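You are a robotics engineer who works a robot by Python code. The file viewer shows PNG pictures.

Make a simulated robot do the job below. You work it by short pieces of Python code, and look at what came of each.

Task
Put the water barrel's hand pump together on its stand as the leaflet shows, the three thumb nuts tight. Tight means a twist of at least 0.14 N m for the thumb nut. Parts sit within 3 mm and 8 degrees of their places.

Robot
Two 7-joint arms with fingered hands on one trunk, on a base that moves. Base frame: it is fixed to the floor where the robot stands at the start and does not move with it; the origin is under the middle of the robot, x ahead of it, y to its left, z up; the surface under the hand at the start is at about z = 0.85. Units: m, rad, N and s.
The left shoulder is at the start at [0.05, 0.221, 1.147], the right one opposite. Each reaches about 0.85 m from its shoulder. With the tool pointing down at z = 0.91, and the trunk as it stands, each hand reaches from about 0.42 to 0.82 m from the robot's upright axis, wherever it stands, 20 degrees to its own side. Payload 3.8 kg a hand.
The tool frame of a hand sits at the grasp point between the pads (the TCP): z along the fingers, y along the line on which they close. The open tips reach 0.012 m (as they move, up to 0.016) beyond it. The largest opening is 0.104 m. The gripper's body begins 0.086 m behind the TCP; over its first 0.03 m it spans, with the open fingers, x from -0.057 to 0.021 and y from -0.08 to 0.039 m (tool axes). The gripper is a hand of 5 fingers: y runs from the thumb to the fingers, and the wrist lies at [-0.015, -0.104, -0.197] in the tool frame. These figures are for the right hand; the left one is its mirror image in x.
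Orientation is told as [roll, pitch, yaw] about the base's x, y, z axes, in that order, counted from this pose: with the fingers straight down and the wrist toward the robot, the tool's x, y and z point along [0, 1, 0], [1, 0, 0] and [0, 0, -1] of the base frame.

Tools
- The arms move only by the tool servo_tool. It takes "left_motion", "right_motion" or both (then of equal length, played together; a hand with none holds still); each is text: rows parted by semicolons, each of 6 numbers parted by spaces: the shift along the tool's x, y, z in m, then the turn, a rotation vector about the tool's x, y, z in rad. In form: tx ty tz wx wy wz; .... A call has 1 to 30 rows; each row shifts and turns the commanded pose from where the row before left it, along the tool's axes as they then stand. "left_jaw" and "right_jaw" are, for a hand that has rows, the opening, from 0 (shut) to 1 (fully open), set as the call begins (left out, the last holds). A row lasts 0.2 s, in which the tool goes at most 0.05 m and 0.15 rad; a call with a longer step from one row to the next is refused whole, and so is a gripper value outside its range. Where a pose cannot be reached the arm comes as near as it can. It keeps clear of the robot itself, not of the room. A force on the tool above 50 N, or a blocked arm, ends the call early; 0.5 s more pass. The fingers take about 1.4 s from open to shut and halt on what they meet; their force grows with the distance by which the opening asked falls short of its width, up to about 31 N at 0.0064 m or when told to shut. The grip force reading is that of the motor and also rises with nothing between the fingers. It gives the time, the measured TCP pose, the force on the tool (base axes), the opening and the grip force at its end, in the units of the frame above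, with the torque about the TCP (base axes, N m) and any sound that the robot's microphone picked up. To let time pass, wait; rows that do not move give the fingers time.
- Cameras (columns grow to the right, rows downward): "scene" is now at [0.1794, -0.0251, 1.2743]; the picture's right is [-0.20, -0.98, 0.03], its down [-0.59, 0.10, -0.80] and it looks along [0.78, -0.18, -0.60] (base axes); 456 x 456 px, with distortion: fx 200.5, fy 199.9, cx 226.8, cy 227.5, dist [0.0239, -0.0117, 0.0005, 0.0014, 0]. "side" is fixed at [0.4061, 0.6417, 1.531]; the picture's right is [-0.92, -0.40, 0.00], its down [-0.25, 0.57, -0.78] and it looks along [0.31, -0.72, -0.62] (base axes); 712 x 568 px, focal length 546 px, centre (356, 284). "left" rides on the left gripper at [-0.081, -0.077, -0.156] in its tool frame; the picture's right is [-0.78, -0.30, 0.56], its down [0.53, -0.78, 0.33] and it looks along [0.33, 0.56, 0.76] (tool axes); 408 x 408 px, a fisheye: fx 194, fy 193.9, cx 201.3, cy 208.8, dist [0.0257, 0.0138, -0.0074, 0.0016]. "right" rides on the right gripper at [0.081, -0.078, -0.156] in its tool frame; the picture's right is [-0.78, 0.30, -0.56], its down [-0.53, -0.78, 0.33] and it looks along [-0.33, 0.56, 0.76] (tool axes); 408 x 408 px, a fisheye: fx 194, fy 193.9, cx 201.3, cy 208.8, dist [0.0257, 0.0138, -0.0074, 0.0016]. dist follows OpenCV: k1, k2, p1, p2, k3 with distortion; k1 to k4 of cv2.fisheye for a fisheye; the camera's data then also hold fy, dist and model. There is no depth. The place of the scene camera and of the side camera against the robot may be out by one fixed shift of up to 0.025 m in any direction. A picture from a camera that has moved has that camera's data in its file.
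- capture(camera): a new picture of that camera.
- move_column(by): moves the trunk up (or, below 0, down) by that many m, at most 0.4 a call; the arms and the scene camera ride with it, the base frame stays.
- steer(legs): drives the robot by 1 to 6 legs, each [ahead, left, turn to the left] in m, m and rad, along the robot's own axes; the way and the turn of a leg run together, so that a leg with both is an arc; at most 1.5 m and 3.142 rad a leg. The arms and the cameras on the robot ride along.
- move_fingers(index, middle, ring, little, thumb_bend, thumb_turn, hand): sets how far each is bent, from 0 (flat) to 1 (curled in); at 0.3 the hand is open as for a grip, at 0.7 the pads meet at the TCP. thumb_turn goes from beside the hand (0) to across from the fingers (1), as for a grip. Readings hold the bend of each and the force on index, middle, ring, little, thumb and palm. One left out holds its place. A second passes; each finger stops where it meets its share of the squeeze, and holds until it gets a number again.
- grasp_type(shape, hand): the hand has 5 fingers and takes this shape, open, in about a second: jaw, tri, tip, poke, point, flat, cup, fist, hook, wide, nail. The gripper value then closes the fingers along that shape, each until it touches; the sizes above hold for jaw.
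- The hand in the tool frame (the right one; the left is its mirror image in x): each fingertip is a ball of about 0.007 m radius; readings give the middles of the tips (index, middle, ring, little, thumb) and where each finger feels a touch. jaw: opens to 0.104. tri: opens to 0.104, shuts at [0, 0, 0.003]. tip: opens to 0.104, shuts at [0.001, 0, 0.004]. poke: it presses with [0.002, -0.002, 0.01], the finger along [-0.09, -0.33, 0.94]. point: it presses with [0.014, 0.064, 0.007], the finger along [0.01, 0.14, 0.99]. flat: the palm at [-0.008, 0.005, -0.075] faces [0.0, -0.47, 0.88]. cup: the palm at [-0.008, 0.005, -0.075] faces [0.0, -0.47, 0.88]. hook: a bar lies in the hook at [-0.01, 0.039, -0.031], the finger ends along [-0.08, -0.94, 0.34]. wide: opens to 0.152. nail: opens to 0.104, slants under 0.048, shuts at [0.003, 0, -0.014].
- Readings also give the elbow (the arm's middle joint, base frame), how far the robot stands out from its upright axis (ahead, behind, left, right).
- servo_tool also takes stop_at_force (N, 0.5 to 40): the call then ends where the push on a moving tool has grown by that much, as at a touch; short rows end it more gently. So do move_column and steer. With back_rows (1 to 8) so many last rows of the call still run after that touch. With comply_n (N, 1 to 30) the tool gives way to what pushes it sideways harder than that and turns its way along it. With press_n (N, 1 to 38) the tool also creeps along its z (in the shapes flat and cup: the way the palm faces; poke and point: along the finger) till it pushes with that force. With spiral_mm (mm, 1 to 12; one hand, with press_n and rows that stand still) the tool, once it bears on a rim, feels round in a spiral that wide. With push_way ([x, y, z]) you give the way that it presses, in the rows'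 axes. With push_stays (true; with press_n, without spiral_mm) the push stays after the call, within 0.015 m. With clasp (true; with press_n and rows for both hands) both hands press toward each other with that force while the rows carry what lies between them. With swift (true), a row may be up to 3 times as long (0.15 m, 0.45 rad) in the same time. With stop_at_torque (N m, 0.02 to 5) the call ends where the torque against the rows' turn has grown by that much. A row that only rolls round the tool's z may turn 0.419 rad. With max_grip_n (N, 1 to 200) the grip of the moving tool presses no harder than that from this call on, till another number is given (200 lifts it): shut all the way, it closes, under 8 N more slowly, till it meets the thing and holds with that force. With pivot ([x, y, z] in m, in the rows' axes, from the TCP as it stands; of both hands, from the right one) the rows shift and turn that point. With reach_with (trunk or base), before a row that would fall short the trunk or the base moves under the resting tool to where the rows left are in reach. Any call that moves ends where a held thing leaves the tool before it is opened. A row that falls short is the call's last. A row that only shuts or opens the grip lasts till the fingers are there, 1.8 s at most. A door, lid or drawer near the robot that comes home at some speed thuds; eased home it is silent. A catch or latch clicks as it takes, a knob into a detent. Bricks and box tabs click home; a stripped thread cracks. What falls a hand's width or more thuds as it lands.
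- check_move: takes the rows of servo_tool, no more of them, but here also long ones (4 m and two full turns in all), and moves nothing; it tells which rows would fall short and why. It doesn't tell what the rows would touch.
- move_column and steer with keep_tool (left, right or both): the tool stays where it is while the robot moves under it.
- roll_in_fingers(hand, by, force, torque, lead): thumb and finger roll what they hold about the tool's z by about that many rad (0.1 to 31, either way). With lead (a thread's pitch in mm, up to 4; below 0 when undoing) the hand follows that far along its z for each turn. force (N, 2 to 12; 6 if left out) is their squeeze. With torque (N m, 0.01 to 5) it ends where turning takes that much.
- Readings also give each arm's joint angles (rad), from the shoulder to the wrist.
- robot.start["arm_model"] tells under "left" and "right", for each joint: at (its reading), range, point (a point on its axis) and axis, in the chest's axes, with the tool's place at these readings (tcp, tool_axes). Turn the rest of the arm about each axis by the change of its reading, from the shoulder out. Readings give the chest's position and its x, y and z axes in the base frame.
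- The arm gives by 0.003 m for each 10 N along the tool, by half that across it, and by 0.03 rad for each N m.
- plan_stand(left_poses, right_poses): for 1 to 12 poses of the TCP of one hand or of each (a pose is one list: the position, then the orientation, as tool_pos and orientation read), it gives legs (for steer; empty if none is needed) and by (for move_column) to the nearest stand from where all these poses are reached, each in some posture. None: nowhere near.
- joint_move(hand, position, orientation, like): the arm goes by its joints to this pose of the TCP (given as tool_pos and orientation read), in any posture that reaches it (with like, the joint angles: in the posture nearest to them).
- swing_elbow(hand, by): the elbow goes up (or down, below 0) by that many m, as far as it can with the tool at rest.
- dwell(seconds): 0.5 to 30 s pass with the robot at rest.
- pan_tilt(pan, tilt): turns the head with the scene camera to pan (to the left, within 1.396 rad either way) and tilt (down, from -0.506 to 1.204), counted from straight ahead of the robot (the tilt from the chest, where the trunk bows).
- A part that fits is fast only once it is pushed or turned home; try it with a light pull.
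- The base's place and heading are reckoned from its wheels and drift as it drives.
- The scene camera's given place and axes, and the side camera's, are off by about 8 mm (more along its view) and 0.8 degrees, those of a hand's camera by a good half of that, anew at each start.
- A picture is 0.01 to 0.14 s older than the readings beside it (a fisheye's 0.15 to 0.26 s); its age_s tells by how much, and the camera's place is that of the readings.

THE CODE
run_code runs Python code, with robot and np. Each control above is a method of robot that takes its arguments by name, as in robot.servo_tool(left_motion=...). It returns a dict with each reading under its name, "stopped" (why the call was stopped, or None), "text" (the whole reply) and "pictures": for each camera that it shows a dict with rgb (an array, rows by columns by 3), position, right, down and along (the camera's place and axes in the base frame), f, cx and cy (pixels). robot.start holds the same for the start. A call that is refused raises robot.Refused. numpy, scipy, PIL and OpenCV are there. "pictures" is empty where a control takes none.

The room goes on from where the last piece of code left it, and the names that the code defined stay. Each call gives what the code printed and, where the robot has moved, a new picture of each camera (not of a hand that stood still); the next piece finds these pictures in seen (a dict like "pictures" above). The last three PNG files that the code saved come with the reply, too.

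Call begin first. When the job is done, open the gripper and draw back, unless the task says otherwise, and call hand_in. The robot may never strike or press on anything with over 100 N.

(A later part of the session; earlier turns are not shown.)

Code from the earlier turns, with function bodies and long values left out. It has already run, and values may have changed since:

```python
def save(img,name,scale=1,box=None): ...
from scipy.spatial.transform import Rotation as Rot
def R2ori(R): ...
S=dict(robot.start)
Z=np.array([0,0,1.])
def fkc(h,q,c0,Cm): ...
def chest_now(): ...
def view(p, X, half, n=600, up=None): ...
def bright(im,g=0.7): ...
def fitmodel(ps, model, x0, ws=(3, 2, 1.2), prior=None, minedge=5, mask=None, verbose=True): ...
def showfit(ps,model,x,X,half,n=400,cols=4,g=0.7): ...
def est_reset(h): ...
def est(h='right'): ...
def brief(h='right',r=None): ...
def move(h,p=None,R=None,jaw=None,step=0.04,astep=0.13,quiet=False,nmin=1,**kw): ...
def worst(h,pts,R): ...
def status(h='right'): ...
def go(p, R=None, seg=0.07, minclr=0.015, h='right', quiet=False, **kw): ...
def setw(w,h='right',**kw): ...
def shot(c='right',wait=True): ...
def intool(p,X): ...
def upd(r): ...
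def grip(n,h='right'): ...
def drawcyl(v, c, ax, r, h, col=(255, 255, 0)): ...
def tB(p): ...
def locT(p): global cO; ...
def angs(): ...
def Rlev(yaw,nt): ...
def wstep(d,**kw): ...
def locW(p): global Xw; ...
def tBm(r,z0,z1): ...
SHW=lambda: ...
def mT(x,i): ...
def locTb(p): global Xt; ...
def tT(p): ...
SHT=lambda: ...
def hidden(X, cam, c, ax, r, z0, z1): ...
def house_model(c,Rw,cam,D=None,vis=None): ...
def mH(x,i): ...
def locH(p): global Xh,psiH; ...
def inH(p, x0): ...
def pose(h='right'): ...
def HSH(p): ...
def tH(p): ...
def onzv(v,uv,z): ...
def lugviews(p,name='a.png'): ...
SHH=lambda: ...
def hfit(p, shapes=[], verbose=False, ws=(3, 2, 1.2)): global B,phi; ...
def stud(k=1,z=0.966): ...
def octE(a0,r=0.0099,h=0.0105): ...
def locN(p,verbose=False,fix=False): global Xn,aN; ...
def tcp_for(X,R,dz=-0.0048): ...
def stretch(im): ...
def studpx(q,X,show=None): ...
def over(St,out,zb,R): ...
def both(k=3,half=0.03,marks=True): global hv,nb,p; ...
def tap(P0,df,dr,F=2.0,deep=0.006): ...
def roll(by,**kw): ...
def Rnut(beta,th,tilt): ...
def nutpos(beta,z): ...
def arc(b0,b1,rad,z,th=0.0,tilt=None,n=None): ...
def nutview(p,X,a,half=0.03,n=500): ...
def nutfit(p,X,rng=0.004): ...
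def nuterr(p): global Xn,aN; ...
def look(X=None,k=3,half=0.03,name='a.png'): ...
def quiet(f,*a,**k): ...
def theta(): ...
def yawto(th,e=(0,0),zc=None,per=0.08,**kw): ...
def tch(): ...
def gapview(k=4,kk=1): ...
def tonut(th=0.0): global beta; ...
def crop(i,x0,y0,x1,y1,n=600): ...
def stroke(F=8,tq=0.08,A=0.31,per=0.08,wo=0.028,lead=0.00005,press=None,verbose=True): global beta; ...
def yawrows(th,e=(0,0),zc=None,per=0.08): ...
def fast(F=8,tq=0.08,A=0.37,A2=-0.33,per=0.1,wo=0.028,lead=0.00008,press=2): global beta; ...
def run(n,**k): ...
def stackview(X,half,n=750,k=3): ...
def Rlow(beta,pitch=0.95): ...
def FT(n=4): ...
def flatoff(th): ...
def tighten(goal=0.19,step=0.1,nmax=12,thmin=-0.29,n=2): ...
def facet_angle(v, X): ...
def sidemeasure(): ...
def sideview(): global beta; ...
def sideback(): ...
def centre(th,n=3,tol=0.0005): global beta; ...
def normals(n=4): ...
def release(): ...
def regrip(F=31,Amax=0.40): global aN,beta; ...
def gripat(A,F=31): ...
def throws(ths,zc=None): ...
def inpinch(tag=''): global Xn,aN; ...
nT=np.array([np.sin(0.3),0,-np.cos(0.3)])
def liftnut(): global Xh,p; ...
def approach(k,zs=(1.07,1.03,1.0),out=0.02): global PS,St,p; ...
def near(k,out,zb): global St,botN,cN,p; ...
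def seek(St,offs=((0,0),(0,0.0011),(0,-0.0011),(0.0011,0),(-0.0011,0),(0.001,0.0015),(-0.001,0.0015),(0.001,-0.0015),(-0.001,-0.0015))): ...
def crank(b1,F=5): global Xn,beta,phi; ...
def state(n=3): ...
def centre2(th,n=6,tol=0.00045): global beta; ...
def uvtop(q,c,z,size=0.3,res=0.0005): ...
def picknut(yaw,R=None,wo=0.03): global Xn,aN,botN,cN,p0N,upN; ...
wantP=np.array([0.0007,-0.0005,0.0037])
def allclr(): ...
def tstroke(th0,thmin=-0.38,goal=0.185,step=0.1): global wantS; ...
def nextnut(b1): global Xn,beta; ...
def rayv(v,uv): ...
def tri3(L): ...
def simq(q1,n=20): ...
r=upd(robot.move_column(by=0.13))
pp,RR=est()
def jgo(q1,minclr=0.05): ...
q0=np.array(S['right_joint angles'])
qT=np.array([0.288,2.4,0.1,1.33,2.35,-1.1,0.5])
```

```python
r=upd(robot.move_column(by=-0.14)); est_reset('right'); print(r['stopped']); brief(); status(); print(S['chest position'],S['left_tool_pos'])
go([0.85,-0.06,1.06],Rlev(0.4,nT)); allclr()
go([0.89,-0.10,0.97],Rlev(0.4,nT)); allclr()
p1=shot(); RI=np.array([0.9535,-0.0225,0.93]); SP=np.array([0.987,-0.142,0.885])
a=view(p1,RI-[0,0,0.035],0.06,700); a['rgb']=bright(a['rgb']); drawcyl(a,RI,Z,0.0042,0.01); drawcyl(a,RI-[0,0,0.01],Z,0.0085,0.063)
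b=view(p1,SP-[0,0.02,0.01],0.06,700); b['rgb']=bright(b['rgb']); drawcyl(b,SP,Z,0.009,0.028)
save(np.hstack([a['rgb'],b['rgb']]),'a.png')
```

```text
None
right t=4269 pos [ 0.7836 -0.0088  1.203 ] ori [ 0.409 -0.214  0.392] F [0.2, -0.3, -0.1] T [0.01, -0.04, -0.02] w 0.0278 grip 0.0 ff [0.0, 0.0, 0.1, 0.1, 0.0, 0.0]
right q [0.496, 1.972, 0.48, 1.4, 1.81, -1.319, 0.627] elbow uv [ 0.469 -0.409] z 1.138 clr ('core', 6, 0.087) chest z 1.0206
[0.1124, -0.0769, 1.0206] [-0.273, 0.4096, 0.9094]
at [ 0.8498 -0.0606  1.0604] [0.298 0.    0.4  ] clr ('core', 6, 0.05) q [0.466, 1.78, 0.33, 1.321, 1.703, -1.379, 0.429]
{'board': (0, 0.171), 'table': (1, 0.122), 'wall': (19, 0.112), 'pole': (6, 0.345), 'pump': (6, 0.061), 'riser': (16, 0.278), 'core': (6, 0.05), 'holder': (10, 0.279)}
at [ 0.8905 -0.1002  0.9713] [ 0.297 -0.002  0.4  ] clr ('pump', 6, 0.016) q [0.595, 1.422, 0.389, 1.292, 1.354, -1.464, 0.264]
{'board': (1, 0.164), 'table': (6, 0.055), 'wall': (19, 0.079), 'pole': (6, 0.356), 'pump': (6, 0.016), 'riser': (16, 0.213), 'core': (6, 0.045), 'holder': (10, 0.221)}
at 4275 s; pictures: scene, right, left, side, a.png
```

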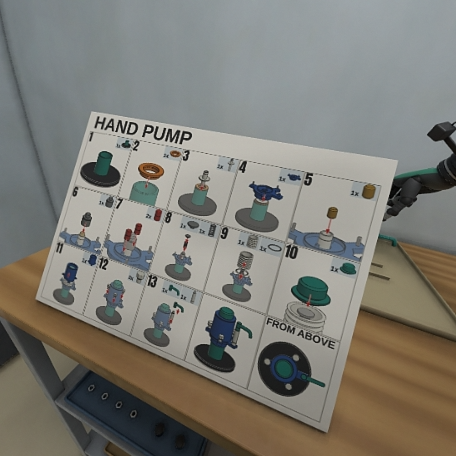

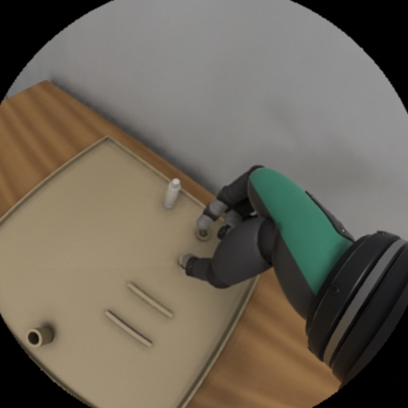

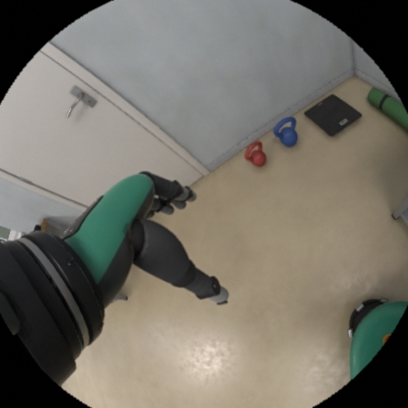

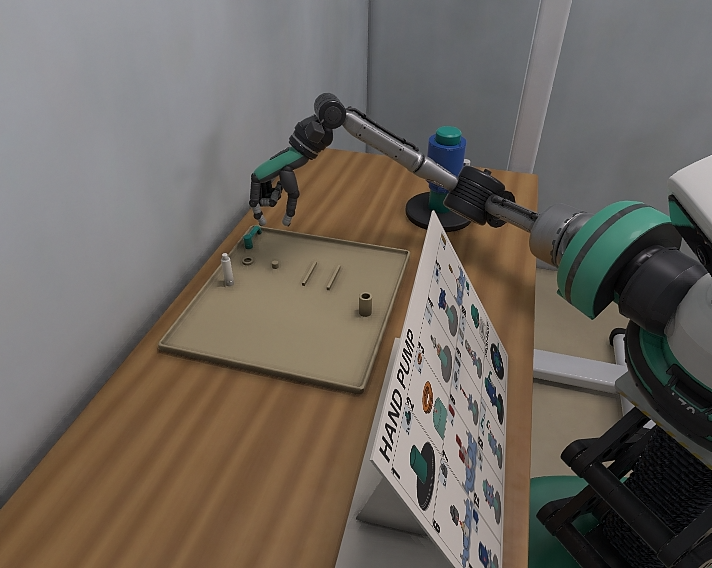

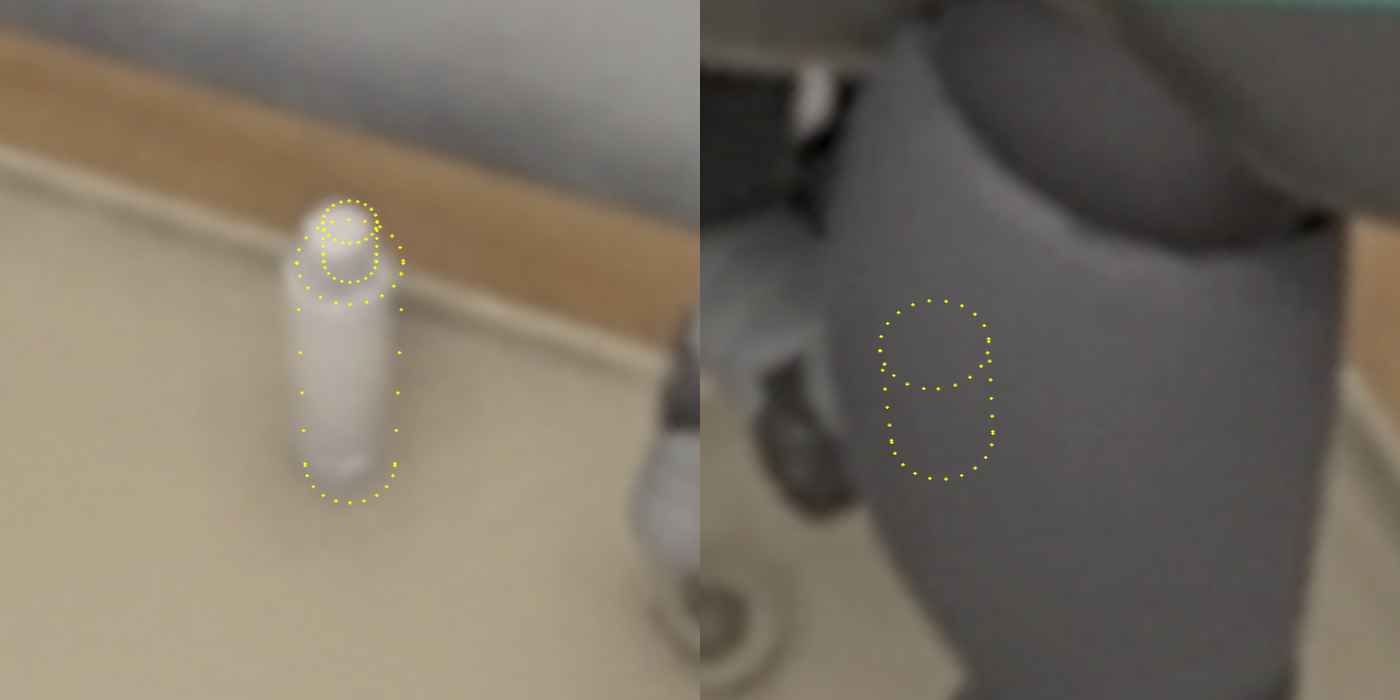

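```python
def jac(q,ch):
    P0,R0=fkc('right',q,*ch); J=np.zeros((6,7)); Je=np.zeros((3,7))
    for i in range(7):
        d=np.zeros(7); d[i]=1e-5; P,R_=fkc('right',q+d,*ch); J[:3,i]=(P[-1]-P0[-1])/1e-5; J[3:,i]=Rot.from_matrix(R_@R0.T).as_rotvec()/1e-5; Je[:,i]=(P[3]-P0[3])/1e-5
    return J,Je,P0,R0
def simswing(dz,q=None,show=True):
    ch=chest_now(); q=np.array(S['right_joint angles']) if q is None else np.array(q); z0=fkc('right',q,*ch)[0][3][2]; wm=('',0,1)
    for i in range(200):
        J,Je,P0,R0=jac(q,ch); n=np.linalg.svd(J)[2][-1]; n*=np.sign(Je[2]@n)*np.sign(dz); q=q+0.02*n; w=worst('right',P0,R0)
        if w[2]<wm[2]: wm=w
        if show and i%10==0: print(np.round(q,2),P0[3],w)
        if abs(P0[3][2]-z0)>abs(dz): break
    return wm
status(); print(S['right_elbow']); print(simswing(0.2))
```

```text
right q [0.595, 1.422, 0.387, 1.292, 1.354, -1.464, 0.265] elbow uv [ 0.51  -0.406] z 0.985 clr ('pump', 6, 0.016) chest z 1.0205
[0.5638, -0.3213, 0.9853]
[ 0.58  1.43  0.39  1.29  1.36 -1.46  0.27] [ 0.5648 -0.3255  0.9846] ('pump', 6, 0.016)
[ 0.43  1.47  0.49  1.29  1.42 -1.42  0.27] [ 0.5617 -0.332   0.9944] ('pump', 6, 0.013)
[ 0.27  1.49  0.61  1.29  1.45 -1.4   0.28] [ 0.5598 -0.3354  1.0004] ('pump', 6, 0.013)
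[ 0.12  1.51  0.74  1.29  1.48 -1.38  0.28] [ 0.5586 -0.3375  1.0044] ('pump', 6, 0.013)
[-0.03  1.51  0.87  1.29  1.49 -1.37  0.28] [ 0.5577 -0.339   1.0073] ('pump', 6, 0.013)
[-0.17  1.52  1.01  1.29  1.5  -1.36  0.28] [ 0.557  -0.34    1.0095] ('pump', 6, 0.014)
[-0.32  1.52  1.14  1.29  1.52 -1.35  0.28] [ 0.5565 -0.3408  1.0113] ('pump', 6, 0.014)
[-0.46  1.53  1.28  1.29  1.52 -1.35  0.28] [ 0.556  -0.3416  1.0129] ('pump', 6, 0.014)
[-0.61  1.53  1.42  1.29  1.53 -1.34  0.28] [ 0.5555 -0.3422  1.0144] ('pump', 6, 0.015)
[-0.75  1.53  1.55  1.29  1.54 -1.33  0.28] [ 0.5551 -0.3428  1.0158] ('pump', 6, 0.015)
[-0.9   1.53  1.69  1.29  1.55 -1.33  0.28] [ 0.5547 -0.3433  1.0172] ('pump', 6, 0.016)
[-1.04  1.53  1.83  1.29  1.56 -1.32  0.28] [ 0.5542 -0.3439  1.0187] ('pump', 6, 0.016)
[-1.19  1.53  1.97  1.29  1.57 -1.32  0.28] [ 0.5537 -0.3445  1.0202] ('pump', 6, 0.017)
[-1.34  1.52  2.1   1.29  1.58 -1.31  0.28] [ 0.5532 -0.3451  1.022 ] ('pump', 6, 0.017)
[-1.48  1.52  2.24  1.29  1.59 -1.3   0.28] [ 0.5526 -0.3458  1.024 ] ('pump', 6, 0.018)
[-1.63  1.51  2.37  1.29  1.6  -1.29  0.28] [ 0.5518 -0.3467  1.0266] ('pump', 6, 0.019)
[-1.78  1.5   2.5   1.29  1.62 -1.28  0.28] [ 0.5508 -0.3478  1.0301] ('pump', 6, 0.021)
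[-1.93  1.48  2.63  1.29  1.65 -1.26  0.28] [ 0.5493 -0.3492  1.0352] ('pump', 6, 0.024)
[-2.08  1.45  2.73  1.29  1.7  -1.23  0.28] [ 0.5468 -0.351   1.0435] ('pump', 6, 0.029)
[-2.23  1.39  2.81  1.29  1.78 -1.17  0.27] [ 0.5428 -0.3531  1.0574] ('pump', 6, 0.039)
('pump', 6, 0.013)
at 4275 s; pictures: none, as the robot has not moved
```

```python
go([0.885,-0.04,1.02],Rlev(0.45,nT),minclr=0.012,seg=0.03); allclr()
go([0.86,0.05,1.06],Rlev(0.45,nT),minclr=0.02,seg=0.04); allclr(); status()
print(simswing(0.15))
```

```text
at [ 0.8848 -0.0401  1.0205] [ 0.301 -0.001  0.451] clr ('pump', 6, 0.028) q [0.222, 1.888, 0.295, 1.178, 1.934, -1.168, 0.276]
{'board': (1, 0.171), 'table': (1, 0.125), 'wall': (19, 0.072), 'pole': (6, 0.367), 'pump': (6, 0.087), 'riser': (16, 0.223), 'core': (6, 0.068), 'holder': (10, 0.261)}
at [0.8599 0.0506 1.06  ] [ 0.3   -0.001  0.454] clr ('wall', 19, 0.076) q [-0.005, 2.117, 0.428, 1.157, 2.073, -1.108, 0.415]
{'board': (10, 0.144), 'table': (0, 0.127), 'wall': (19, 0.086), 'pole': (6, 0.417), 'pump': (6, 0.152), 'riser': (16, 0.251), 'core': (6, 0.127), 'holder': (10, 0.27)}
right q [-0.005, 2.117, 0.428, 1.157, 2.073, -1.108, 0.415] elbow uv [ 0.507 -0.343] z 1.153 clr ('wall', 19, 0.086) chest z 1.0204
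[ 0.    2.12  0.41  1.16  2.08 -1.1   0.41] [ 0.5522 -0.2632  1.1533] ('wall', 19, 0.086)
[ 0.04  2.19  0.28  1.16  2.2  -1.05  0.38] [ 0.5443 -0.2596  1.1674] ('wall', 19, 0.086)
[ 0.07  2.25  0.17  1.16  2.33 -1.    0.33] [ 0.536  -0.254   1.1815] ('wall', 19, 0.086)
[ 0.08  2.32  0.06  1.16  2.46 -0.96  0.27] [ 0.5276 -0.2464  1.1949] ('wall', 19, 0.086)
[ 0.08  2.39 -0.04  1.16  2.6  -0.93  0.21] [ 0.5193 -0.2369  1.207 ] ('wall', 19, 0.086)
[ 0.07  2.46 -0.14  1.16  2.75 -0.9   0.14] [ 0.5113 -0.226   1.2178] ('wall', 19, 0.086)
[ 0.06  2.53 -0.22  1.16  2.9  -0.88  0.07] [ 0.5039 -0.2138  1.2269] ('wall', 19, 0.086)
[ 0.04  2.59 -0.31  1.16  3.04 -0.87 -0.01] [ 0.4969 -0.2005  1.2345] ('wall', 19, 0.086)
[ 0.01  2.66 -0.39  1.16  3.19 -0.86 -0.09] [ 0.4906 -0.1863  1.2405] ('wall', 19, 0.086)
[-0.02  2.72 -0.47  1.16  3.34 -0.87 -0.17] [ 0.4848 -0.1712  1.2448] ('wall', 19, 0.085)
[-0.05  2.78 -0.55  1.16  3.49 -0.89 -0.24] [ 0.4796 -0.1552  1.2475] ('wall', 19, 0.085)
[-0.09  2.82 -0.62  1.16  3.61 -0.91 -0.3 ] [ 0.4751 -0.1386  1.2483] ('wall', 19, 0.085)
[-0.09  2.82 -0.62  1.16  3.61 -0.91 -0.3 ] [ 0.4751 -0.1386  1.2484] ('wall', 19, 0.085)
[-0.09  2.82 -0.62  1.16  3.61 -0.91 -0.3 ] [ 0.475  -0.1386  1.2484] ('wall', 19, 0.085)
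[-0.09  2.82 -0.62  1.16  3.61 -0.91 -0.3 ] [ 0.4749 -0.1386  1.2485] ('wall', 19, 0.085)
[-0.09  2.82 -0.62  1.16  3.61 -0.91 -0.3 ] [ 0.4749 -0.1387  1.2485] ('wall', 19, 0.085)
[-0.08  2.82 -0.62  1.16  3.61 -0.91 -0.3 ] [ 0.4748 -0.1387  1.2485] ('wall', 19, 0.085)
[-0.08  2.82 -0.62  1.16  3.61 -0.91 -0.3 ] [ 0.4748 -0.1387  1.2486] ('wall', 19, 0.085)
[-0.08  2.82 -0.62  1.16  3.61 -0.9  -0.3 ] [ 0.4747 -0.1388  1.2486] ('wall', 19, 0.085)
[-0.08  2.82 -0.62  1.16  3.61 -0.9  -0.3 ] [ 0.4746 -0.1388  1.2487] ('wall', 19, 0.085)
('wall', 19, 0.085)
at 4280 s; pictures: scene, right, side
```

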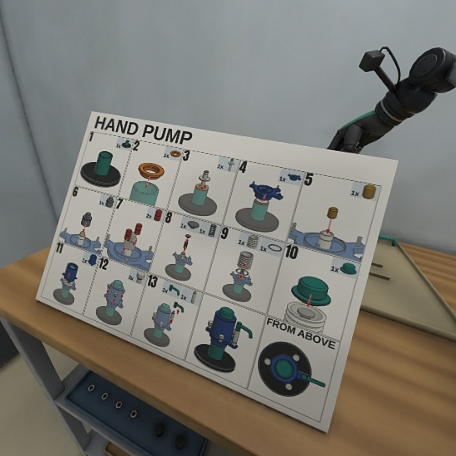

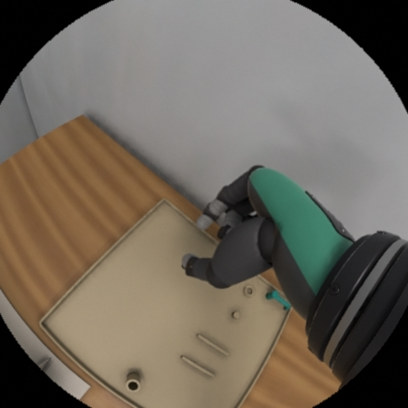

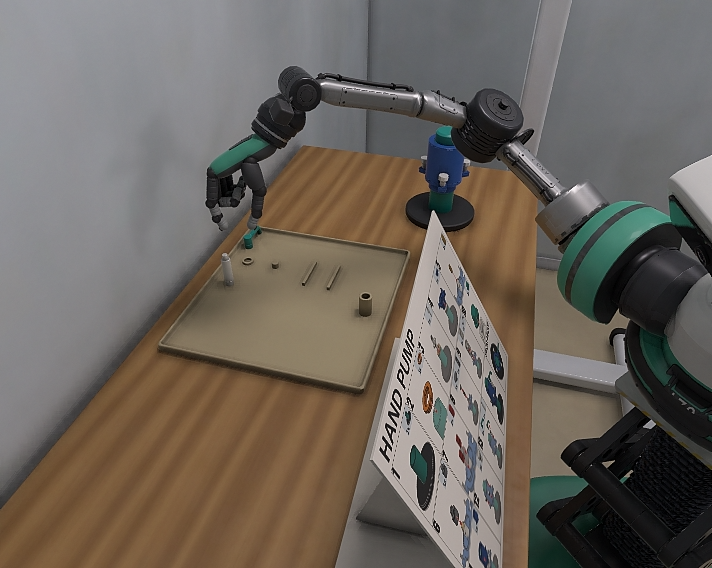

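```python
r=upd(robot.swing_elbow(hand='right',by=0.04)); est_reset('right'); status()
PR=[p1]; Ry=Rlev(0.6,nT)
for P,R_ in (([0.90,0.02,1.0],Rlev(0.6,nT)),([0.925,-0.045,0.96],Rlev(0.6,nT))):
    go(P,R_,minclr=0.012,seg=0.04); allclr(); PR.append(shot())
ims=[]
for q in PR:
    a=view(q,RI-[0,0,0.035],0.05,600); a['rgb']=bright(a['rgb']); drawcyl(a,RI,Z,0.0042,0.01); drawcyl(a,RI-[0,0,0.01],Z,0.0085,0.063); ims.append(a['rgb'])
save(np.hstack(ims),'a.png')
```

```text
right q [0.084, 2.297, 0.099, 1.154, 2.41, -0.984, 0.295] elbow uv [ 0.487 -0.324] z 1.19 clr ('wall', 19, 0.086) chest z 1.0189
at [0.899  0.0191 1.    ] [0.298 0.    0.596] clr ('wall', 19, 0.048) q [-0.105, 2.128, 0.251, 0.984, 2.421, -1.025, -0.012]
{'board': (2, 0.16), 'table': (0, 0.125), 'wall': (19, 0.048), 'pole': (6, 0.43), 'pump': (6, 0.147), 'riser': (16, 0.181), 'core': (6, 0.127), 'holder': (10, 0.242)}
at [ 0.9249 -0.0452  0.9597] [ 0.299 -0.001  0.602] clr ('wall', 19, 0.031) q [-0.113, 1.99, 0.258, 0.902, 2.398, -1.058, -0.176]
{'board': (1, 0.162), 'table': (1, 0.123), 'wall': (19, 0.031), 'pole': (6, 0.408), 'pump': (6, 0.107), 'riser': (16, 0.161), 'core': (6, 0.093), 'holder': (10, 0.233)}
at 4286 s; pictures: scene, right, side, a.png
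```

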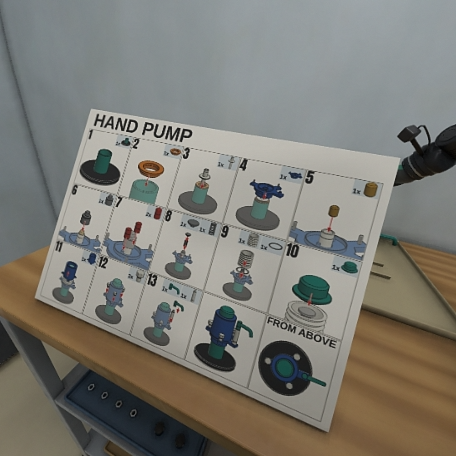

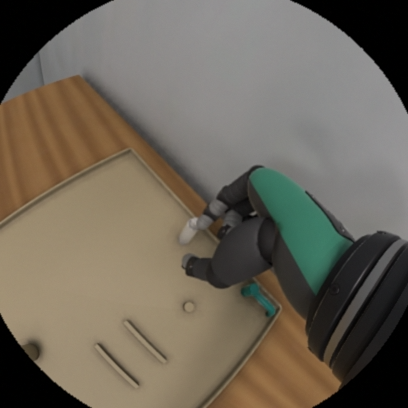

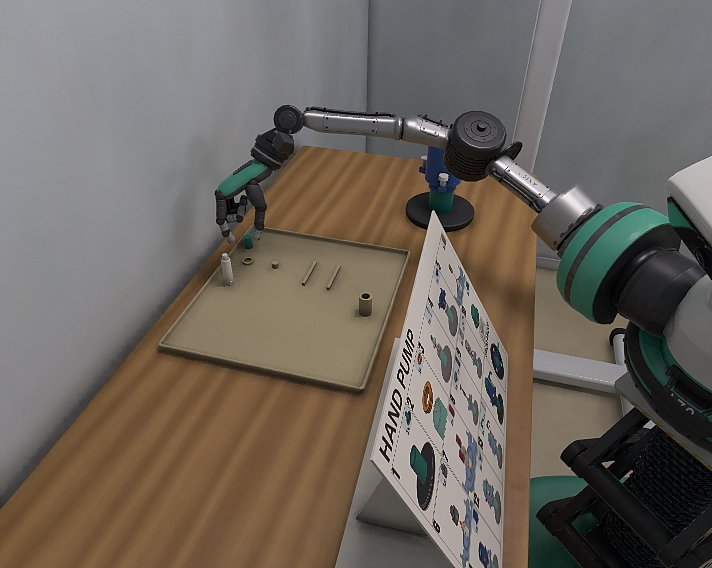

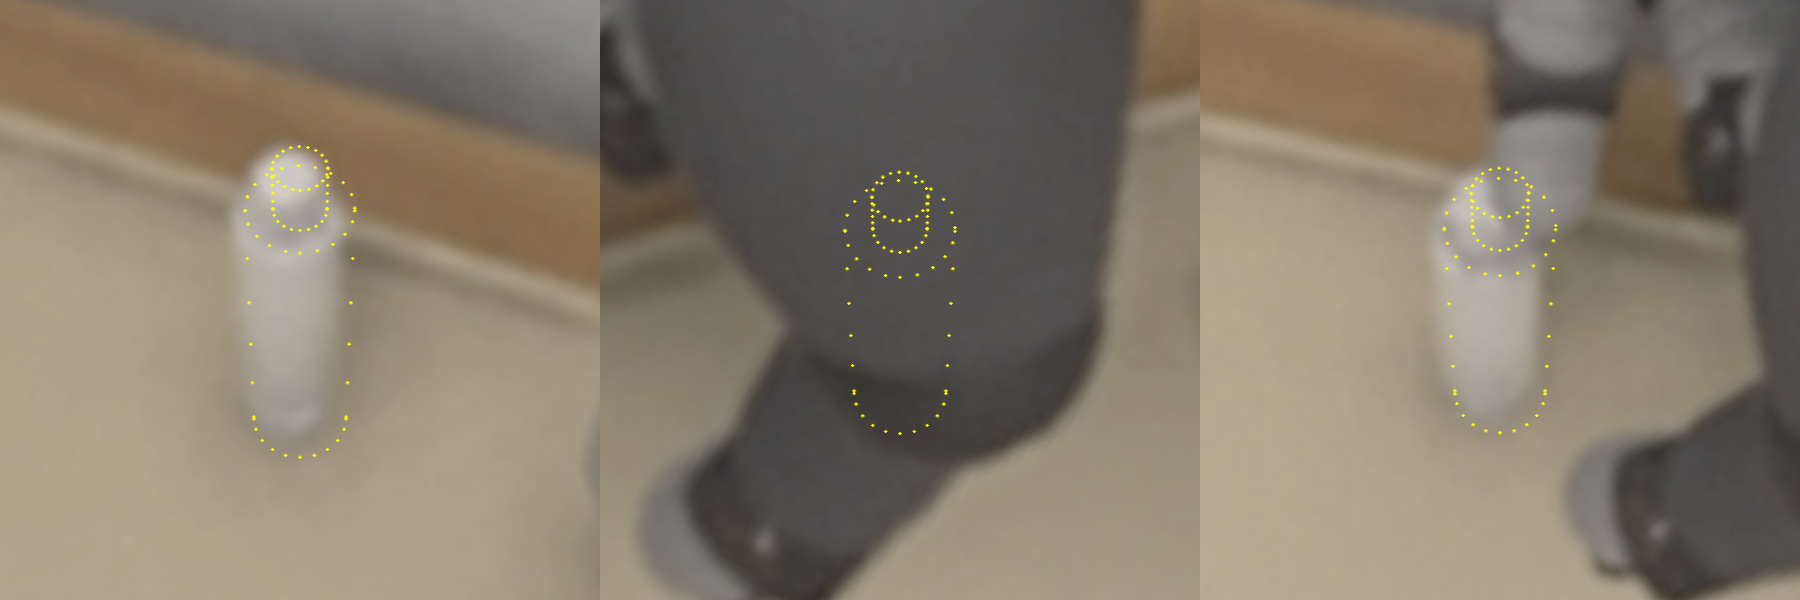

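```python
quiet(setw,0.04)
go([0.925,-0.085,0.925],Rlev(0.6,nT),minclr=0.012,seg=0.03); allclr(); p4=shot()
def E_ris(r=0.0085,h=0.063,rs=0.005,hs=0.009):  # origin: centre of the shoulder
    return [('s',-h+0.004,-0.003,r,1,0,8),('s',-h+0.004,-0.003,r,-1,0,8),('c',-h+0.0005,r-0.0003,-70,70,0,8),('c',hs-0.0007,rs-0.0002,110,250,0,7),('c',-0.0008,r-0.0002,80,130,0,3),('c',-0.0008,r-0.0002,230,280,0,3)]
ps=[p1,PR[2],p4]
mR=lambda x,i:[(x[:3],Z,E_ris(x[3],x[2]-0.857,x[4],x[5]))]
x0=np.array([0.9545,-0.0205,0.92,0.0085,0.005,0.009])
xR=fitmodel(ps,mR,x0,prior=lambda x:(x-x0)/np.array([.01,.01,.005,.002,.002,.003])*0.5)
save(showfit(ps,mR,xR,xR[:3]-[0,0,0.025],0.05,600),'a.png')
v=stackview(xR[:3]-[0,0,0.025],0.045,800); v2=stackview(SP-[0,0.02,0.01],0.05,800); save(np.hstack([v['rgb'],v2['rgb']]),'b.png')
```

```text
at [ 0.925  -0.0856  0.9253] [ 0.299 -0.001  0.598] clr ('wall', 19, 0.033) q [0.038, 1.857, 0.171, 0.962, 2.285, -1.049, -0.204]
{'board': (1, 0.166), 'table': (1, 0.119), 'wall': (19, 0.036), 'pole': (6, 0.377), 'pump': (6, 0.071), 'riser': (16, 0.159), 'core': (6, 0.063), 'holder': (10, 0.232)}
fit [ 0.9565 -0.0185  0.9146  0.0084  0.0049  0.0089] n 101 med 0.27
elev 55.115282796242
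elev 55.59047260053397
at 4295 s; pictures: scene, right, side, a.png, b.png
```

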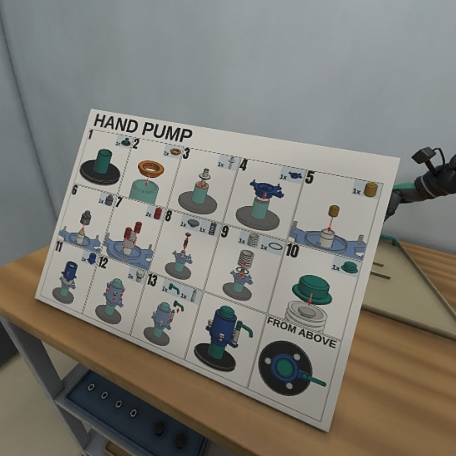

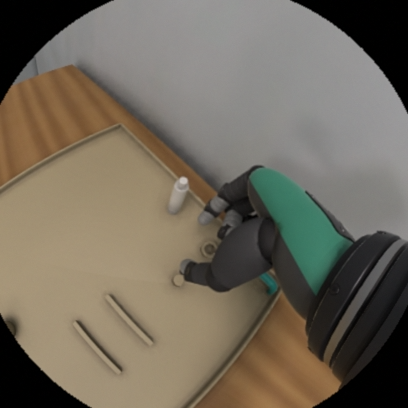

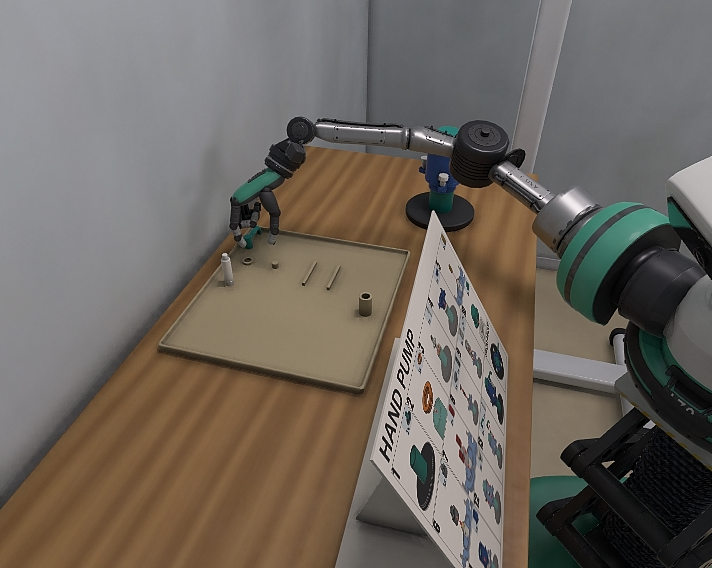

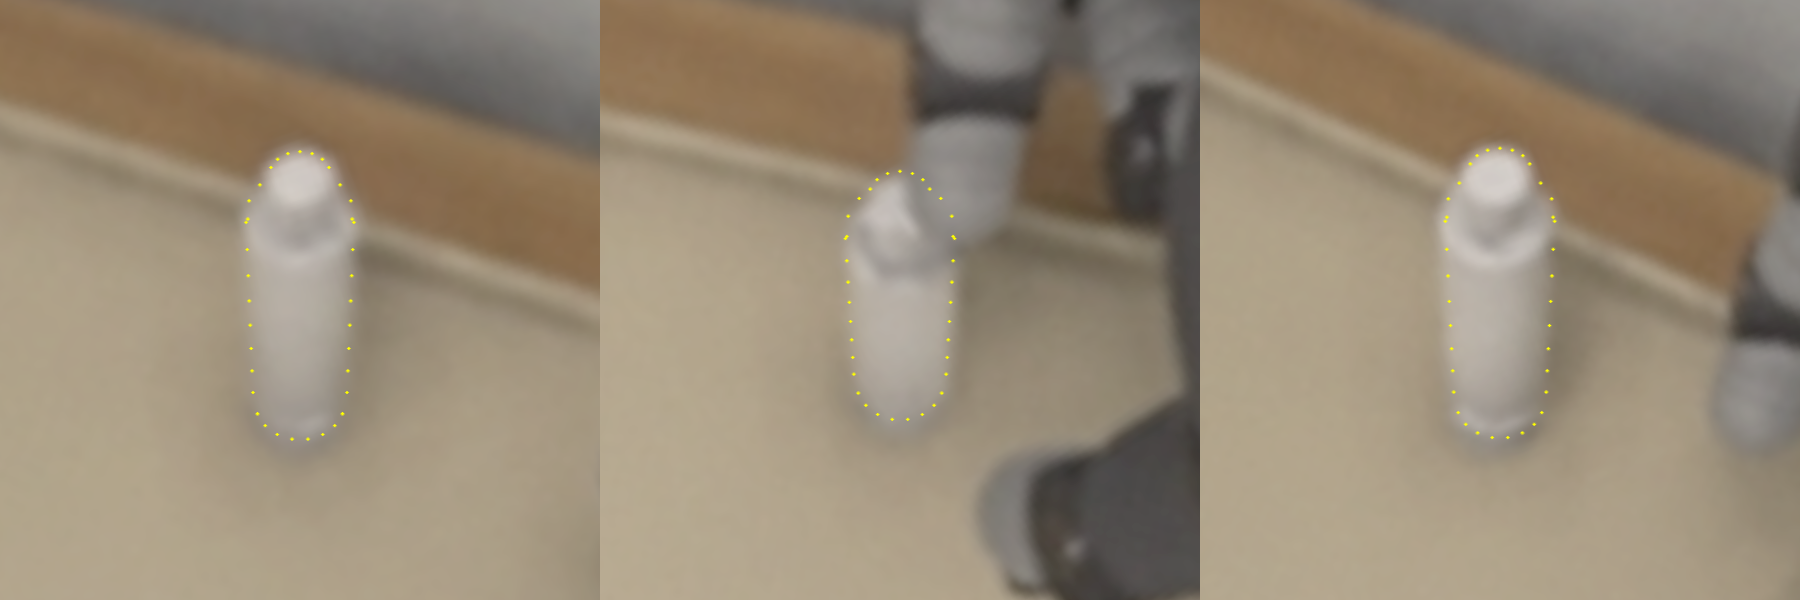

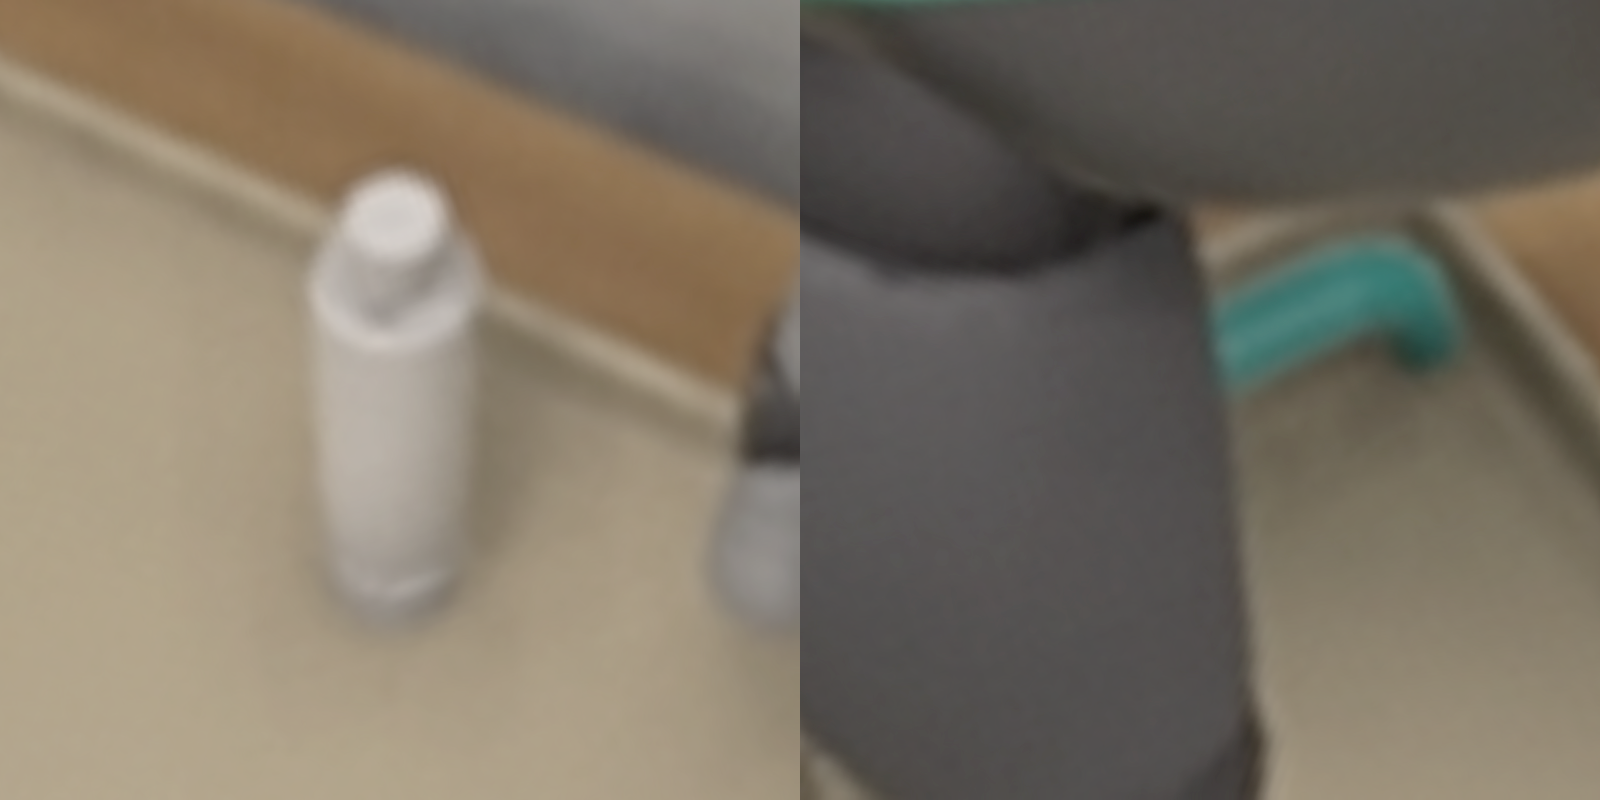

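```python
F0=onzv(v,(394,629),0.857); d=F0-np.array(v['position']); d[2]=0; d/=np.linalg.norm(d); C0=F0+d*0.0083; print('foot',C0)
def zon(v,uv,C):
    o_,dd=rayv(v,uv); t=((C[:2]-o_[:2])@dd[:2])/(dd[:2]@dd[:2]); return o_+t*dd
print('top',zon(v,(395,217),C0),'shoulder',zon(v,(397,285),C0))
print('seam',zon(v,(394,596),C0-d*0.0083))
sd=shot('side',False); vs=view(sd,np.r_[C0[:2],0.893],0.05,800); vs['rgb']=bright(vs['rgb']); v0=dict(v,rgb=v['rgb'].copy())
for w in (v0,vs): drawcyl(w,np.r_[C0[:2],0.929],Z,0.0048,0.009); drawcyl(w,np.r_[C0[:2],0.92],Z,0.0085,0.063)
save(np.hstack([v0['rgb'],vs['rgb']]),'a.png')
```

```text
foot [ 0.9537 -0.0198  0.857 ]
top [ 0.9538 -0.02    0.9253] shoulder [ 0.954  -0.0202  0.9144]
seam [ 0.9472 -0.0251  0.865 ]
at 4295 s; pictures: a.png
```

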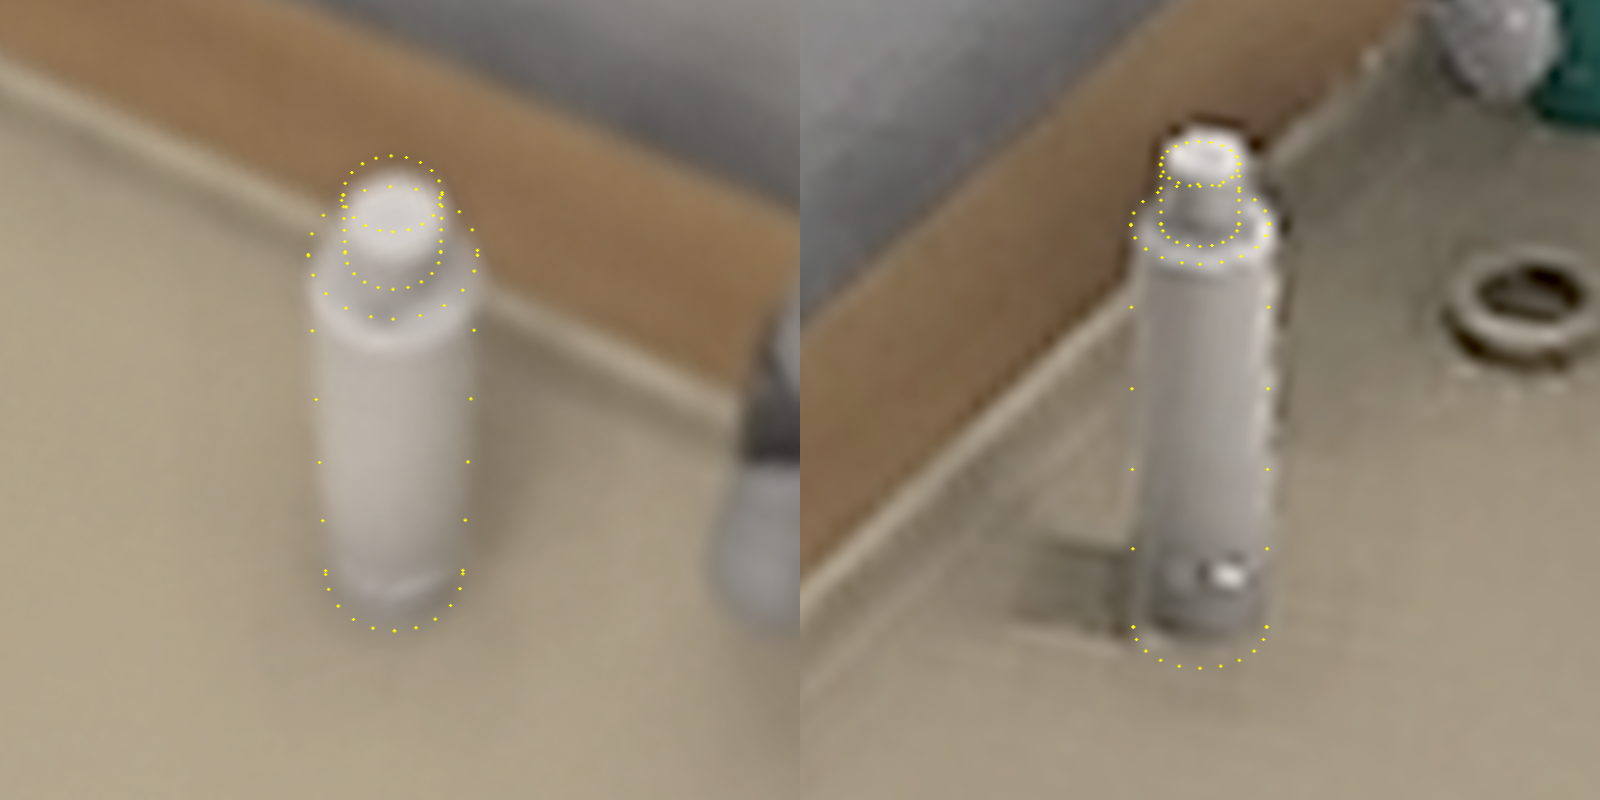

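```python
RH=0.0585; RSP=0.0105
def E_ris(r=0.0085,rs=0.0049):
    return [('s',-RH+0.008,-0.003,r,1,0,10),('s',-RH+0.008,-0.003,r,-1,0,10),('c',RSP-0.0007,rs-0.0002,-100,100,-1,10),('c',RSP-0.0007,rs-0.0002,120,240,0,6),('c',-0.0008,r-0.0002,75,130,0,4),('c',-0.0008,r-0.0002,230,285,0,4)]
def risfit(p,C,ws=(2.5,1.5,1.2)):
    m=lambda x,i:[(np.r_[x[:2],C[2]],Z,E_ris())]
    x=fitmodel([p],m,C[:2],ws=ws,prior=lambda x:(x-C[:2])/0.005*0.5); return np.r_[x,C[2]],showfit([p],m,x,C-[0,0,0.01],0.035,600)
RC=np.array([0.9538,-0.020,0.857+RH]); RR_=Rlev(0.6,nT); print(wantP,nT)
quiet(setw,0.034); go([0.925,-0.07,0.955],RR_,minclr=0.012,quiet=True); go(RC+[0,0,0.035]-RR_@wantP,RR_,minclr=-0.01,seg=0.03,stop_at_force=2); allclr()
ims=[]
for dz in (0.012,-0.002):
    p=shot(); C_,im=risfit(p,RC); ims.append(im); print(C_)
    r=move('right',RC+[0,0,dz]-RR_@wantP,RR_,step=0.004,quiet=True,stop_at_force=1.5)
p=shot(); C_,im=risfit(p,RC); ims.append(im); print(C_,S['right_finger forces']); save(np.hstack(ims),'a.png')
```

```text
[ 0.0007 -0.0005  0.0037] [ 0.2955  0.     -0.9553]
at [ 0.955  -0.0218  0.9539] [0.301 0.002 0.599] clr ('wall', 19, -0.001) q [-0.534, 2.114, 0.534, 0.553, 2.553, -1.129, -0.291]
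{'board': (6, 0.125), 'table': (1, 0.118), 'wall': (19, -0.001), 'pole': (6, 0.474), 'pump': (6, 0.14), 'riser': (16, 0.138), 'core': (6, 0.142), 'holder': (6, 0.187)}
fit [ 0.9544 -0.0206] n 31 med 0.18
[ 0.9544 -0.0206  0.9155]
fit [ 0.9531 -0.0202] n 35 med 0.11
[ 0.9531 -0.0202  0.9155]
fit [ 0.9537 -0.0204] n 39 med 0.25
[ 0.9537 -0.0204  0.9155] [0.0, 0.0, 0.1, 0.0, 0.1, 0.1]
at 4304 s; pictures: scene, right, side, a.png
```

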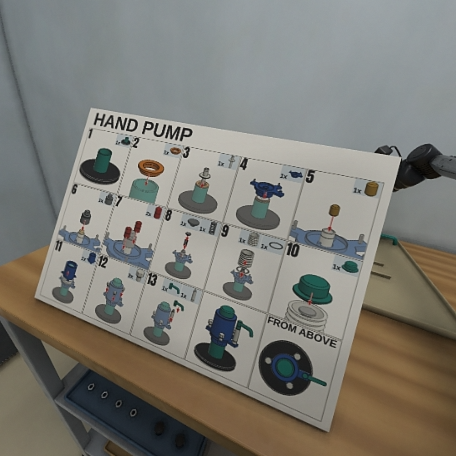

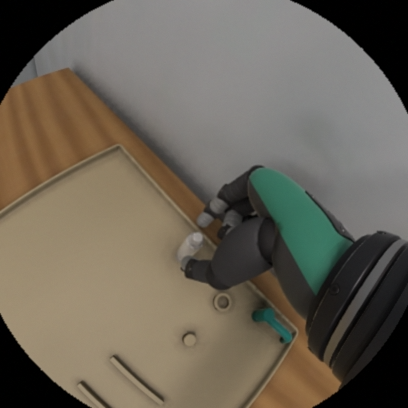

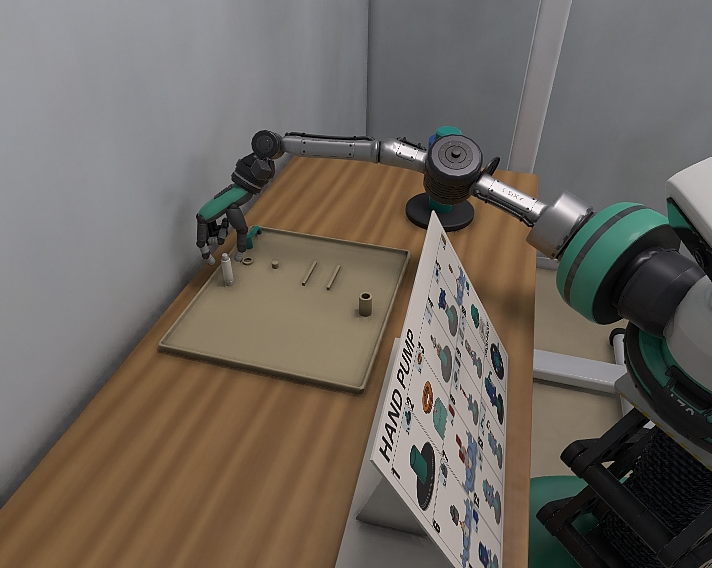

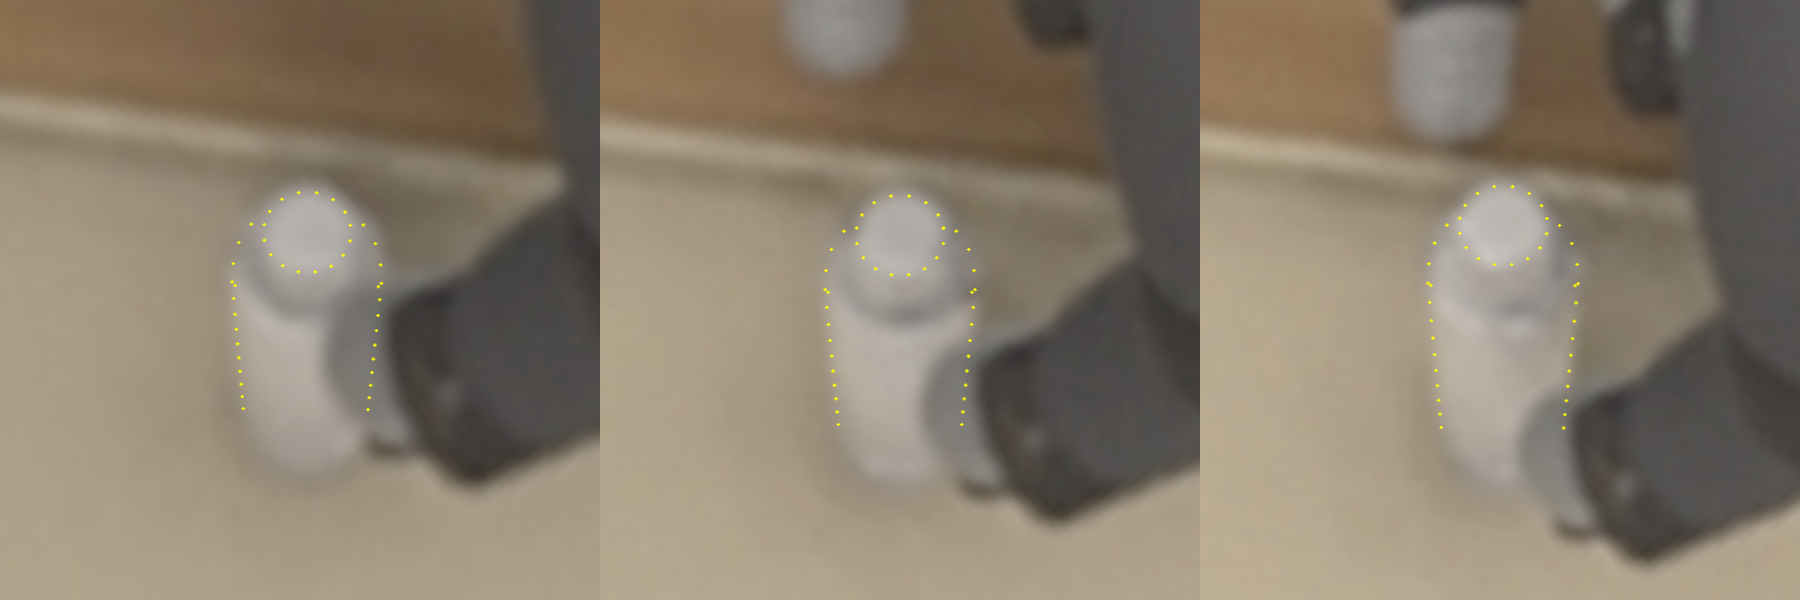

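```python
PSP=[PR[2],p]; RC=np.array([0.9537,-0.0204,RC[2]])
r=move('right',RC+[0,0,-0.009]-RR_@wantP,RR_,step=0.003,quiet=True,stop_at_force=1.5); quiet(setw,0.025)
for i in range(4):
    p=shot(); C_,im=risfit(p,RC); e=C_+[0,0,-0.009]-(p['tcp']+p['R']@wantP); print('err',np.round(e*1e3,1),S['right_finger forces'],[S['right_fingertips'][k] for k in(0,4)])
    if np.hypot(*e[:2])<0.0006: break
    quiet(wstep,[e*0.4]*2,stop_at_force=1.5)
p0R=p; cR0=intool(p,C_); upR=p['R'].T@Z; print(cR0,upR)
grip(4); p=shot(); C2,im2=risfit(p,C_); print(C2-C_); save(np.hstack([im,im2,bright(view(shot('side',False),RC-[0,0,0.02],0.05,600)['rgb'])]),'a.png')
```

```text
fit [ 0.9537 -0.0202] n 34 med 0.19
err [-0.1  0.4 -0.2] [0.1, 0.1, 0.1, 0.0, 0.0, 0.0] [[-0.0003, 0.0208, 0.0041], [-0.0001, -0.0209, 0.0031]]
[ 0.0037 -0.0004 -0.0046] [ 0.2961 -0.0004 -0.9551]
grip w 0.0115 [3.9, 0.0, 0.0, 0.0, 3.8, 0.0] F [0.4, 0.1, 0.7] touch [[0.0016, 0.0091, 0.0046], None, None, None, [0.0018, -0.0074, 0.004]] tips [[0.0007, 0.0143, 0.0041], [-0.0082, -0.0041, -0.0535], [-0.0001, -0.0131, 0.0028]]
fit [ 0.9554 -0.0188] n 21 med 0.36
[0.0017 0.0014 0.    ]
at 4309 s; pictures: scene, right, side, a.png
```

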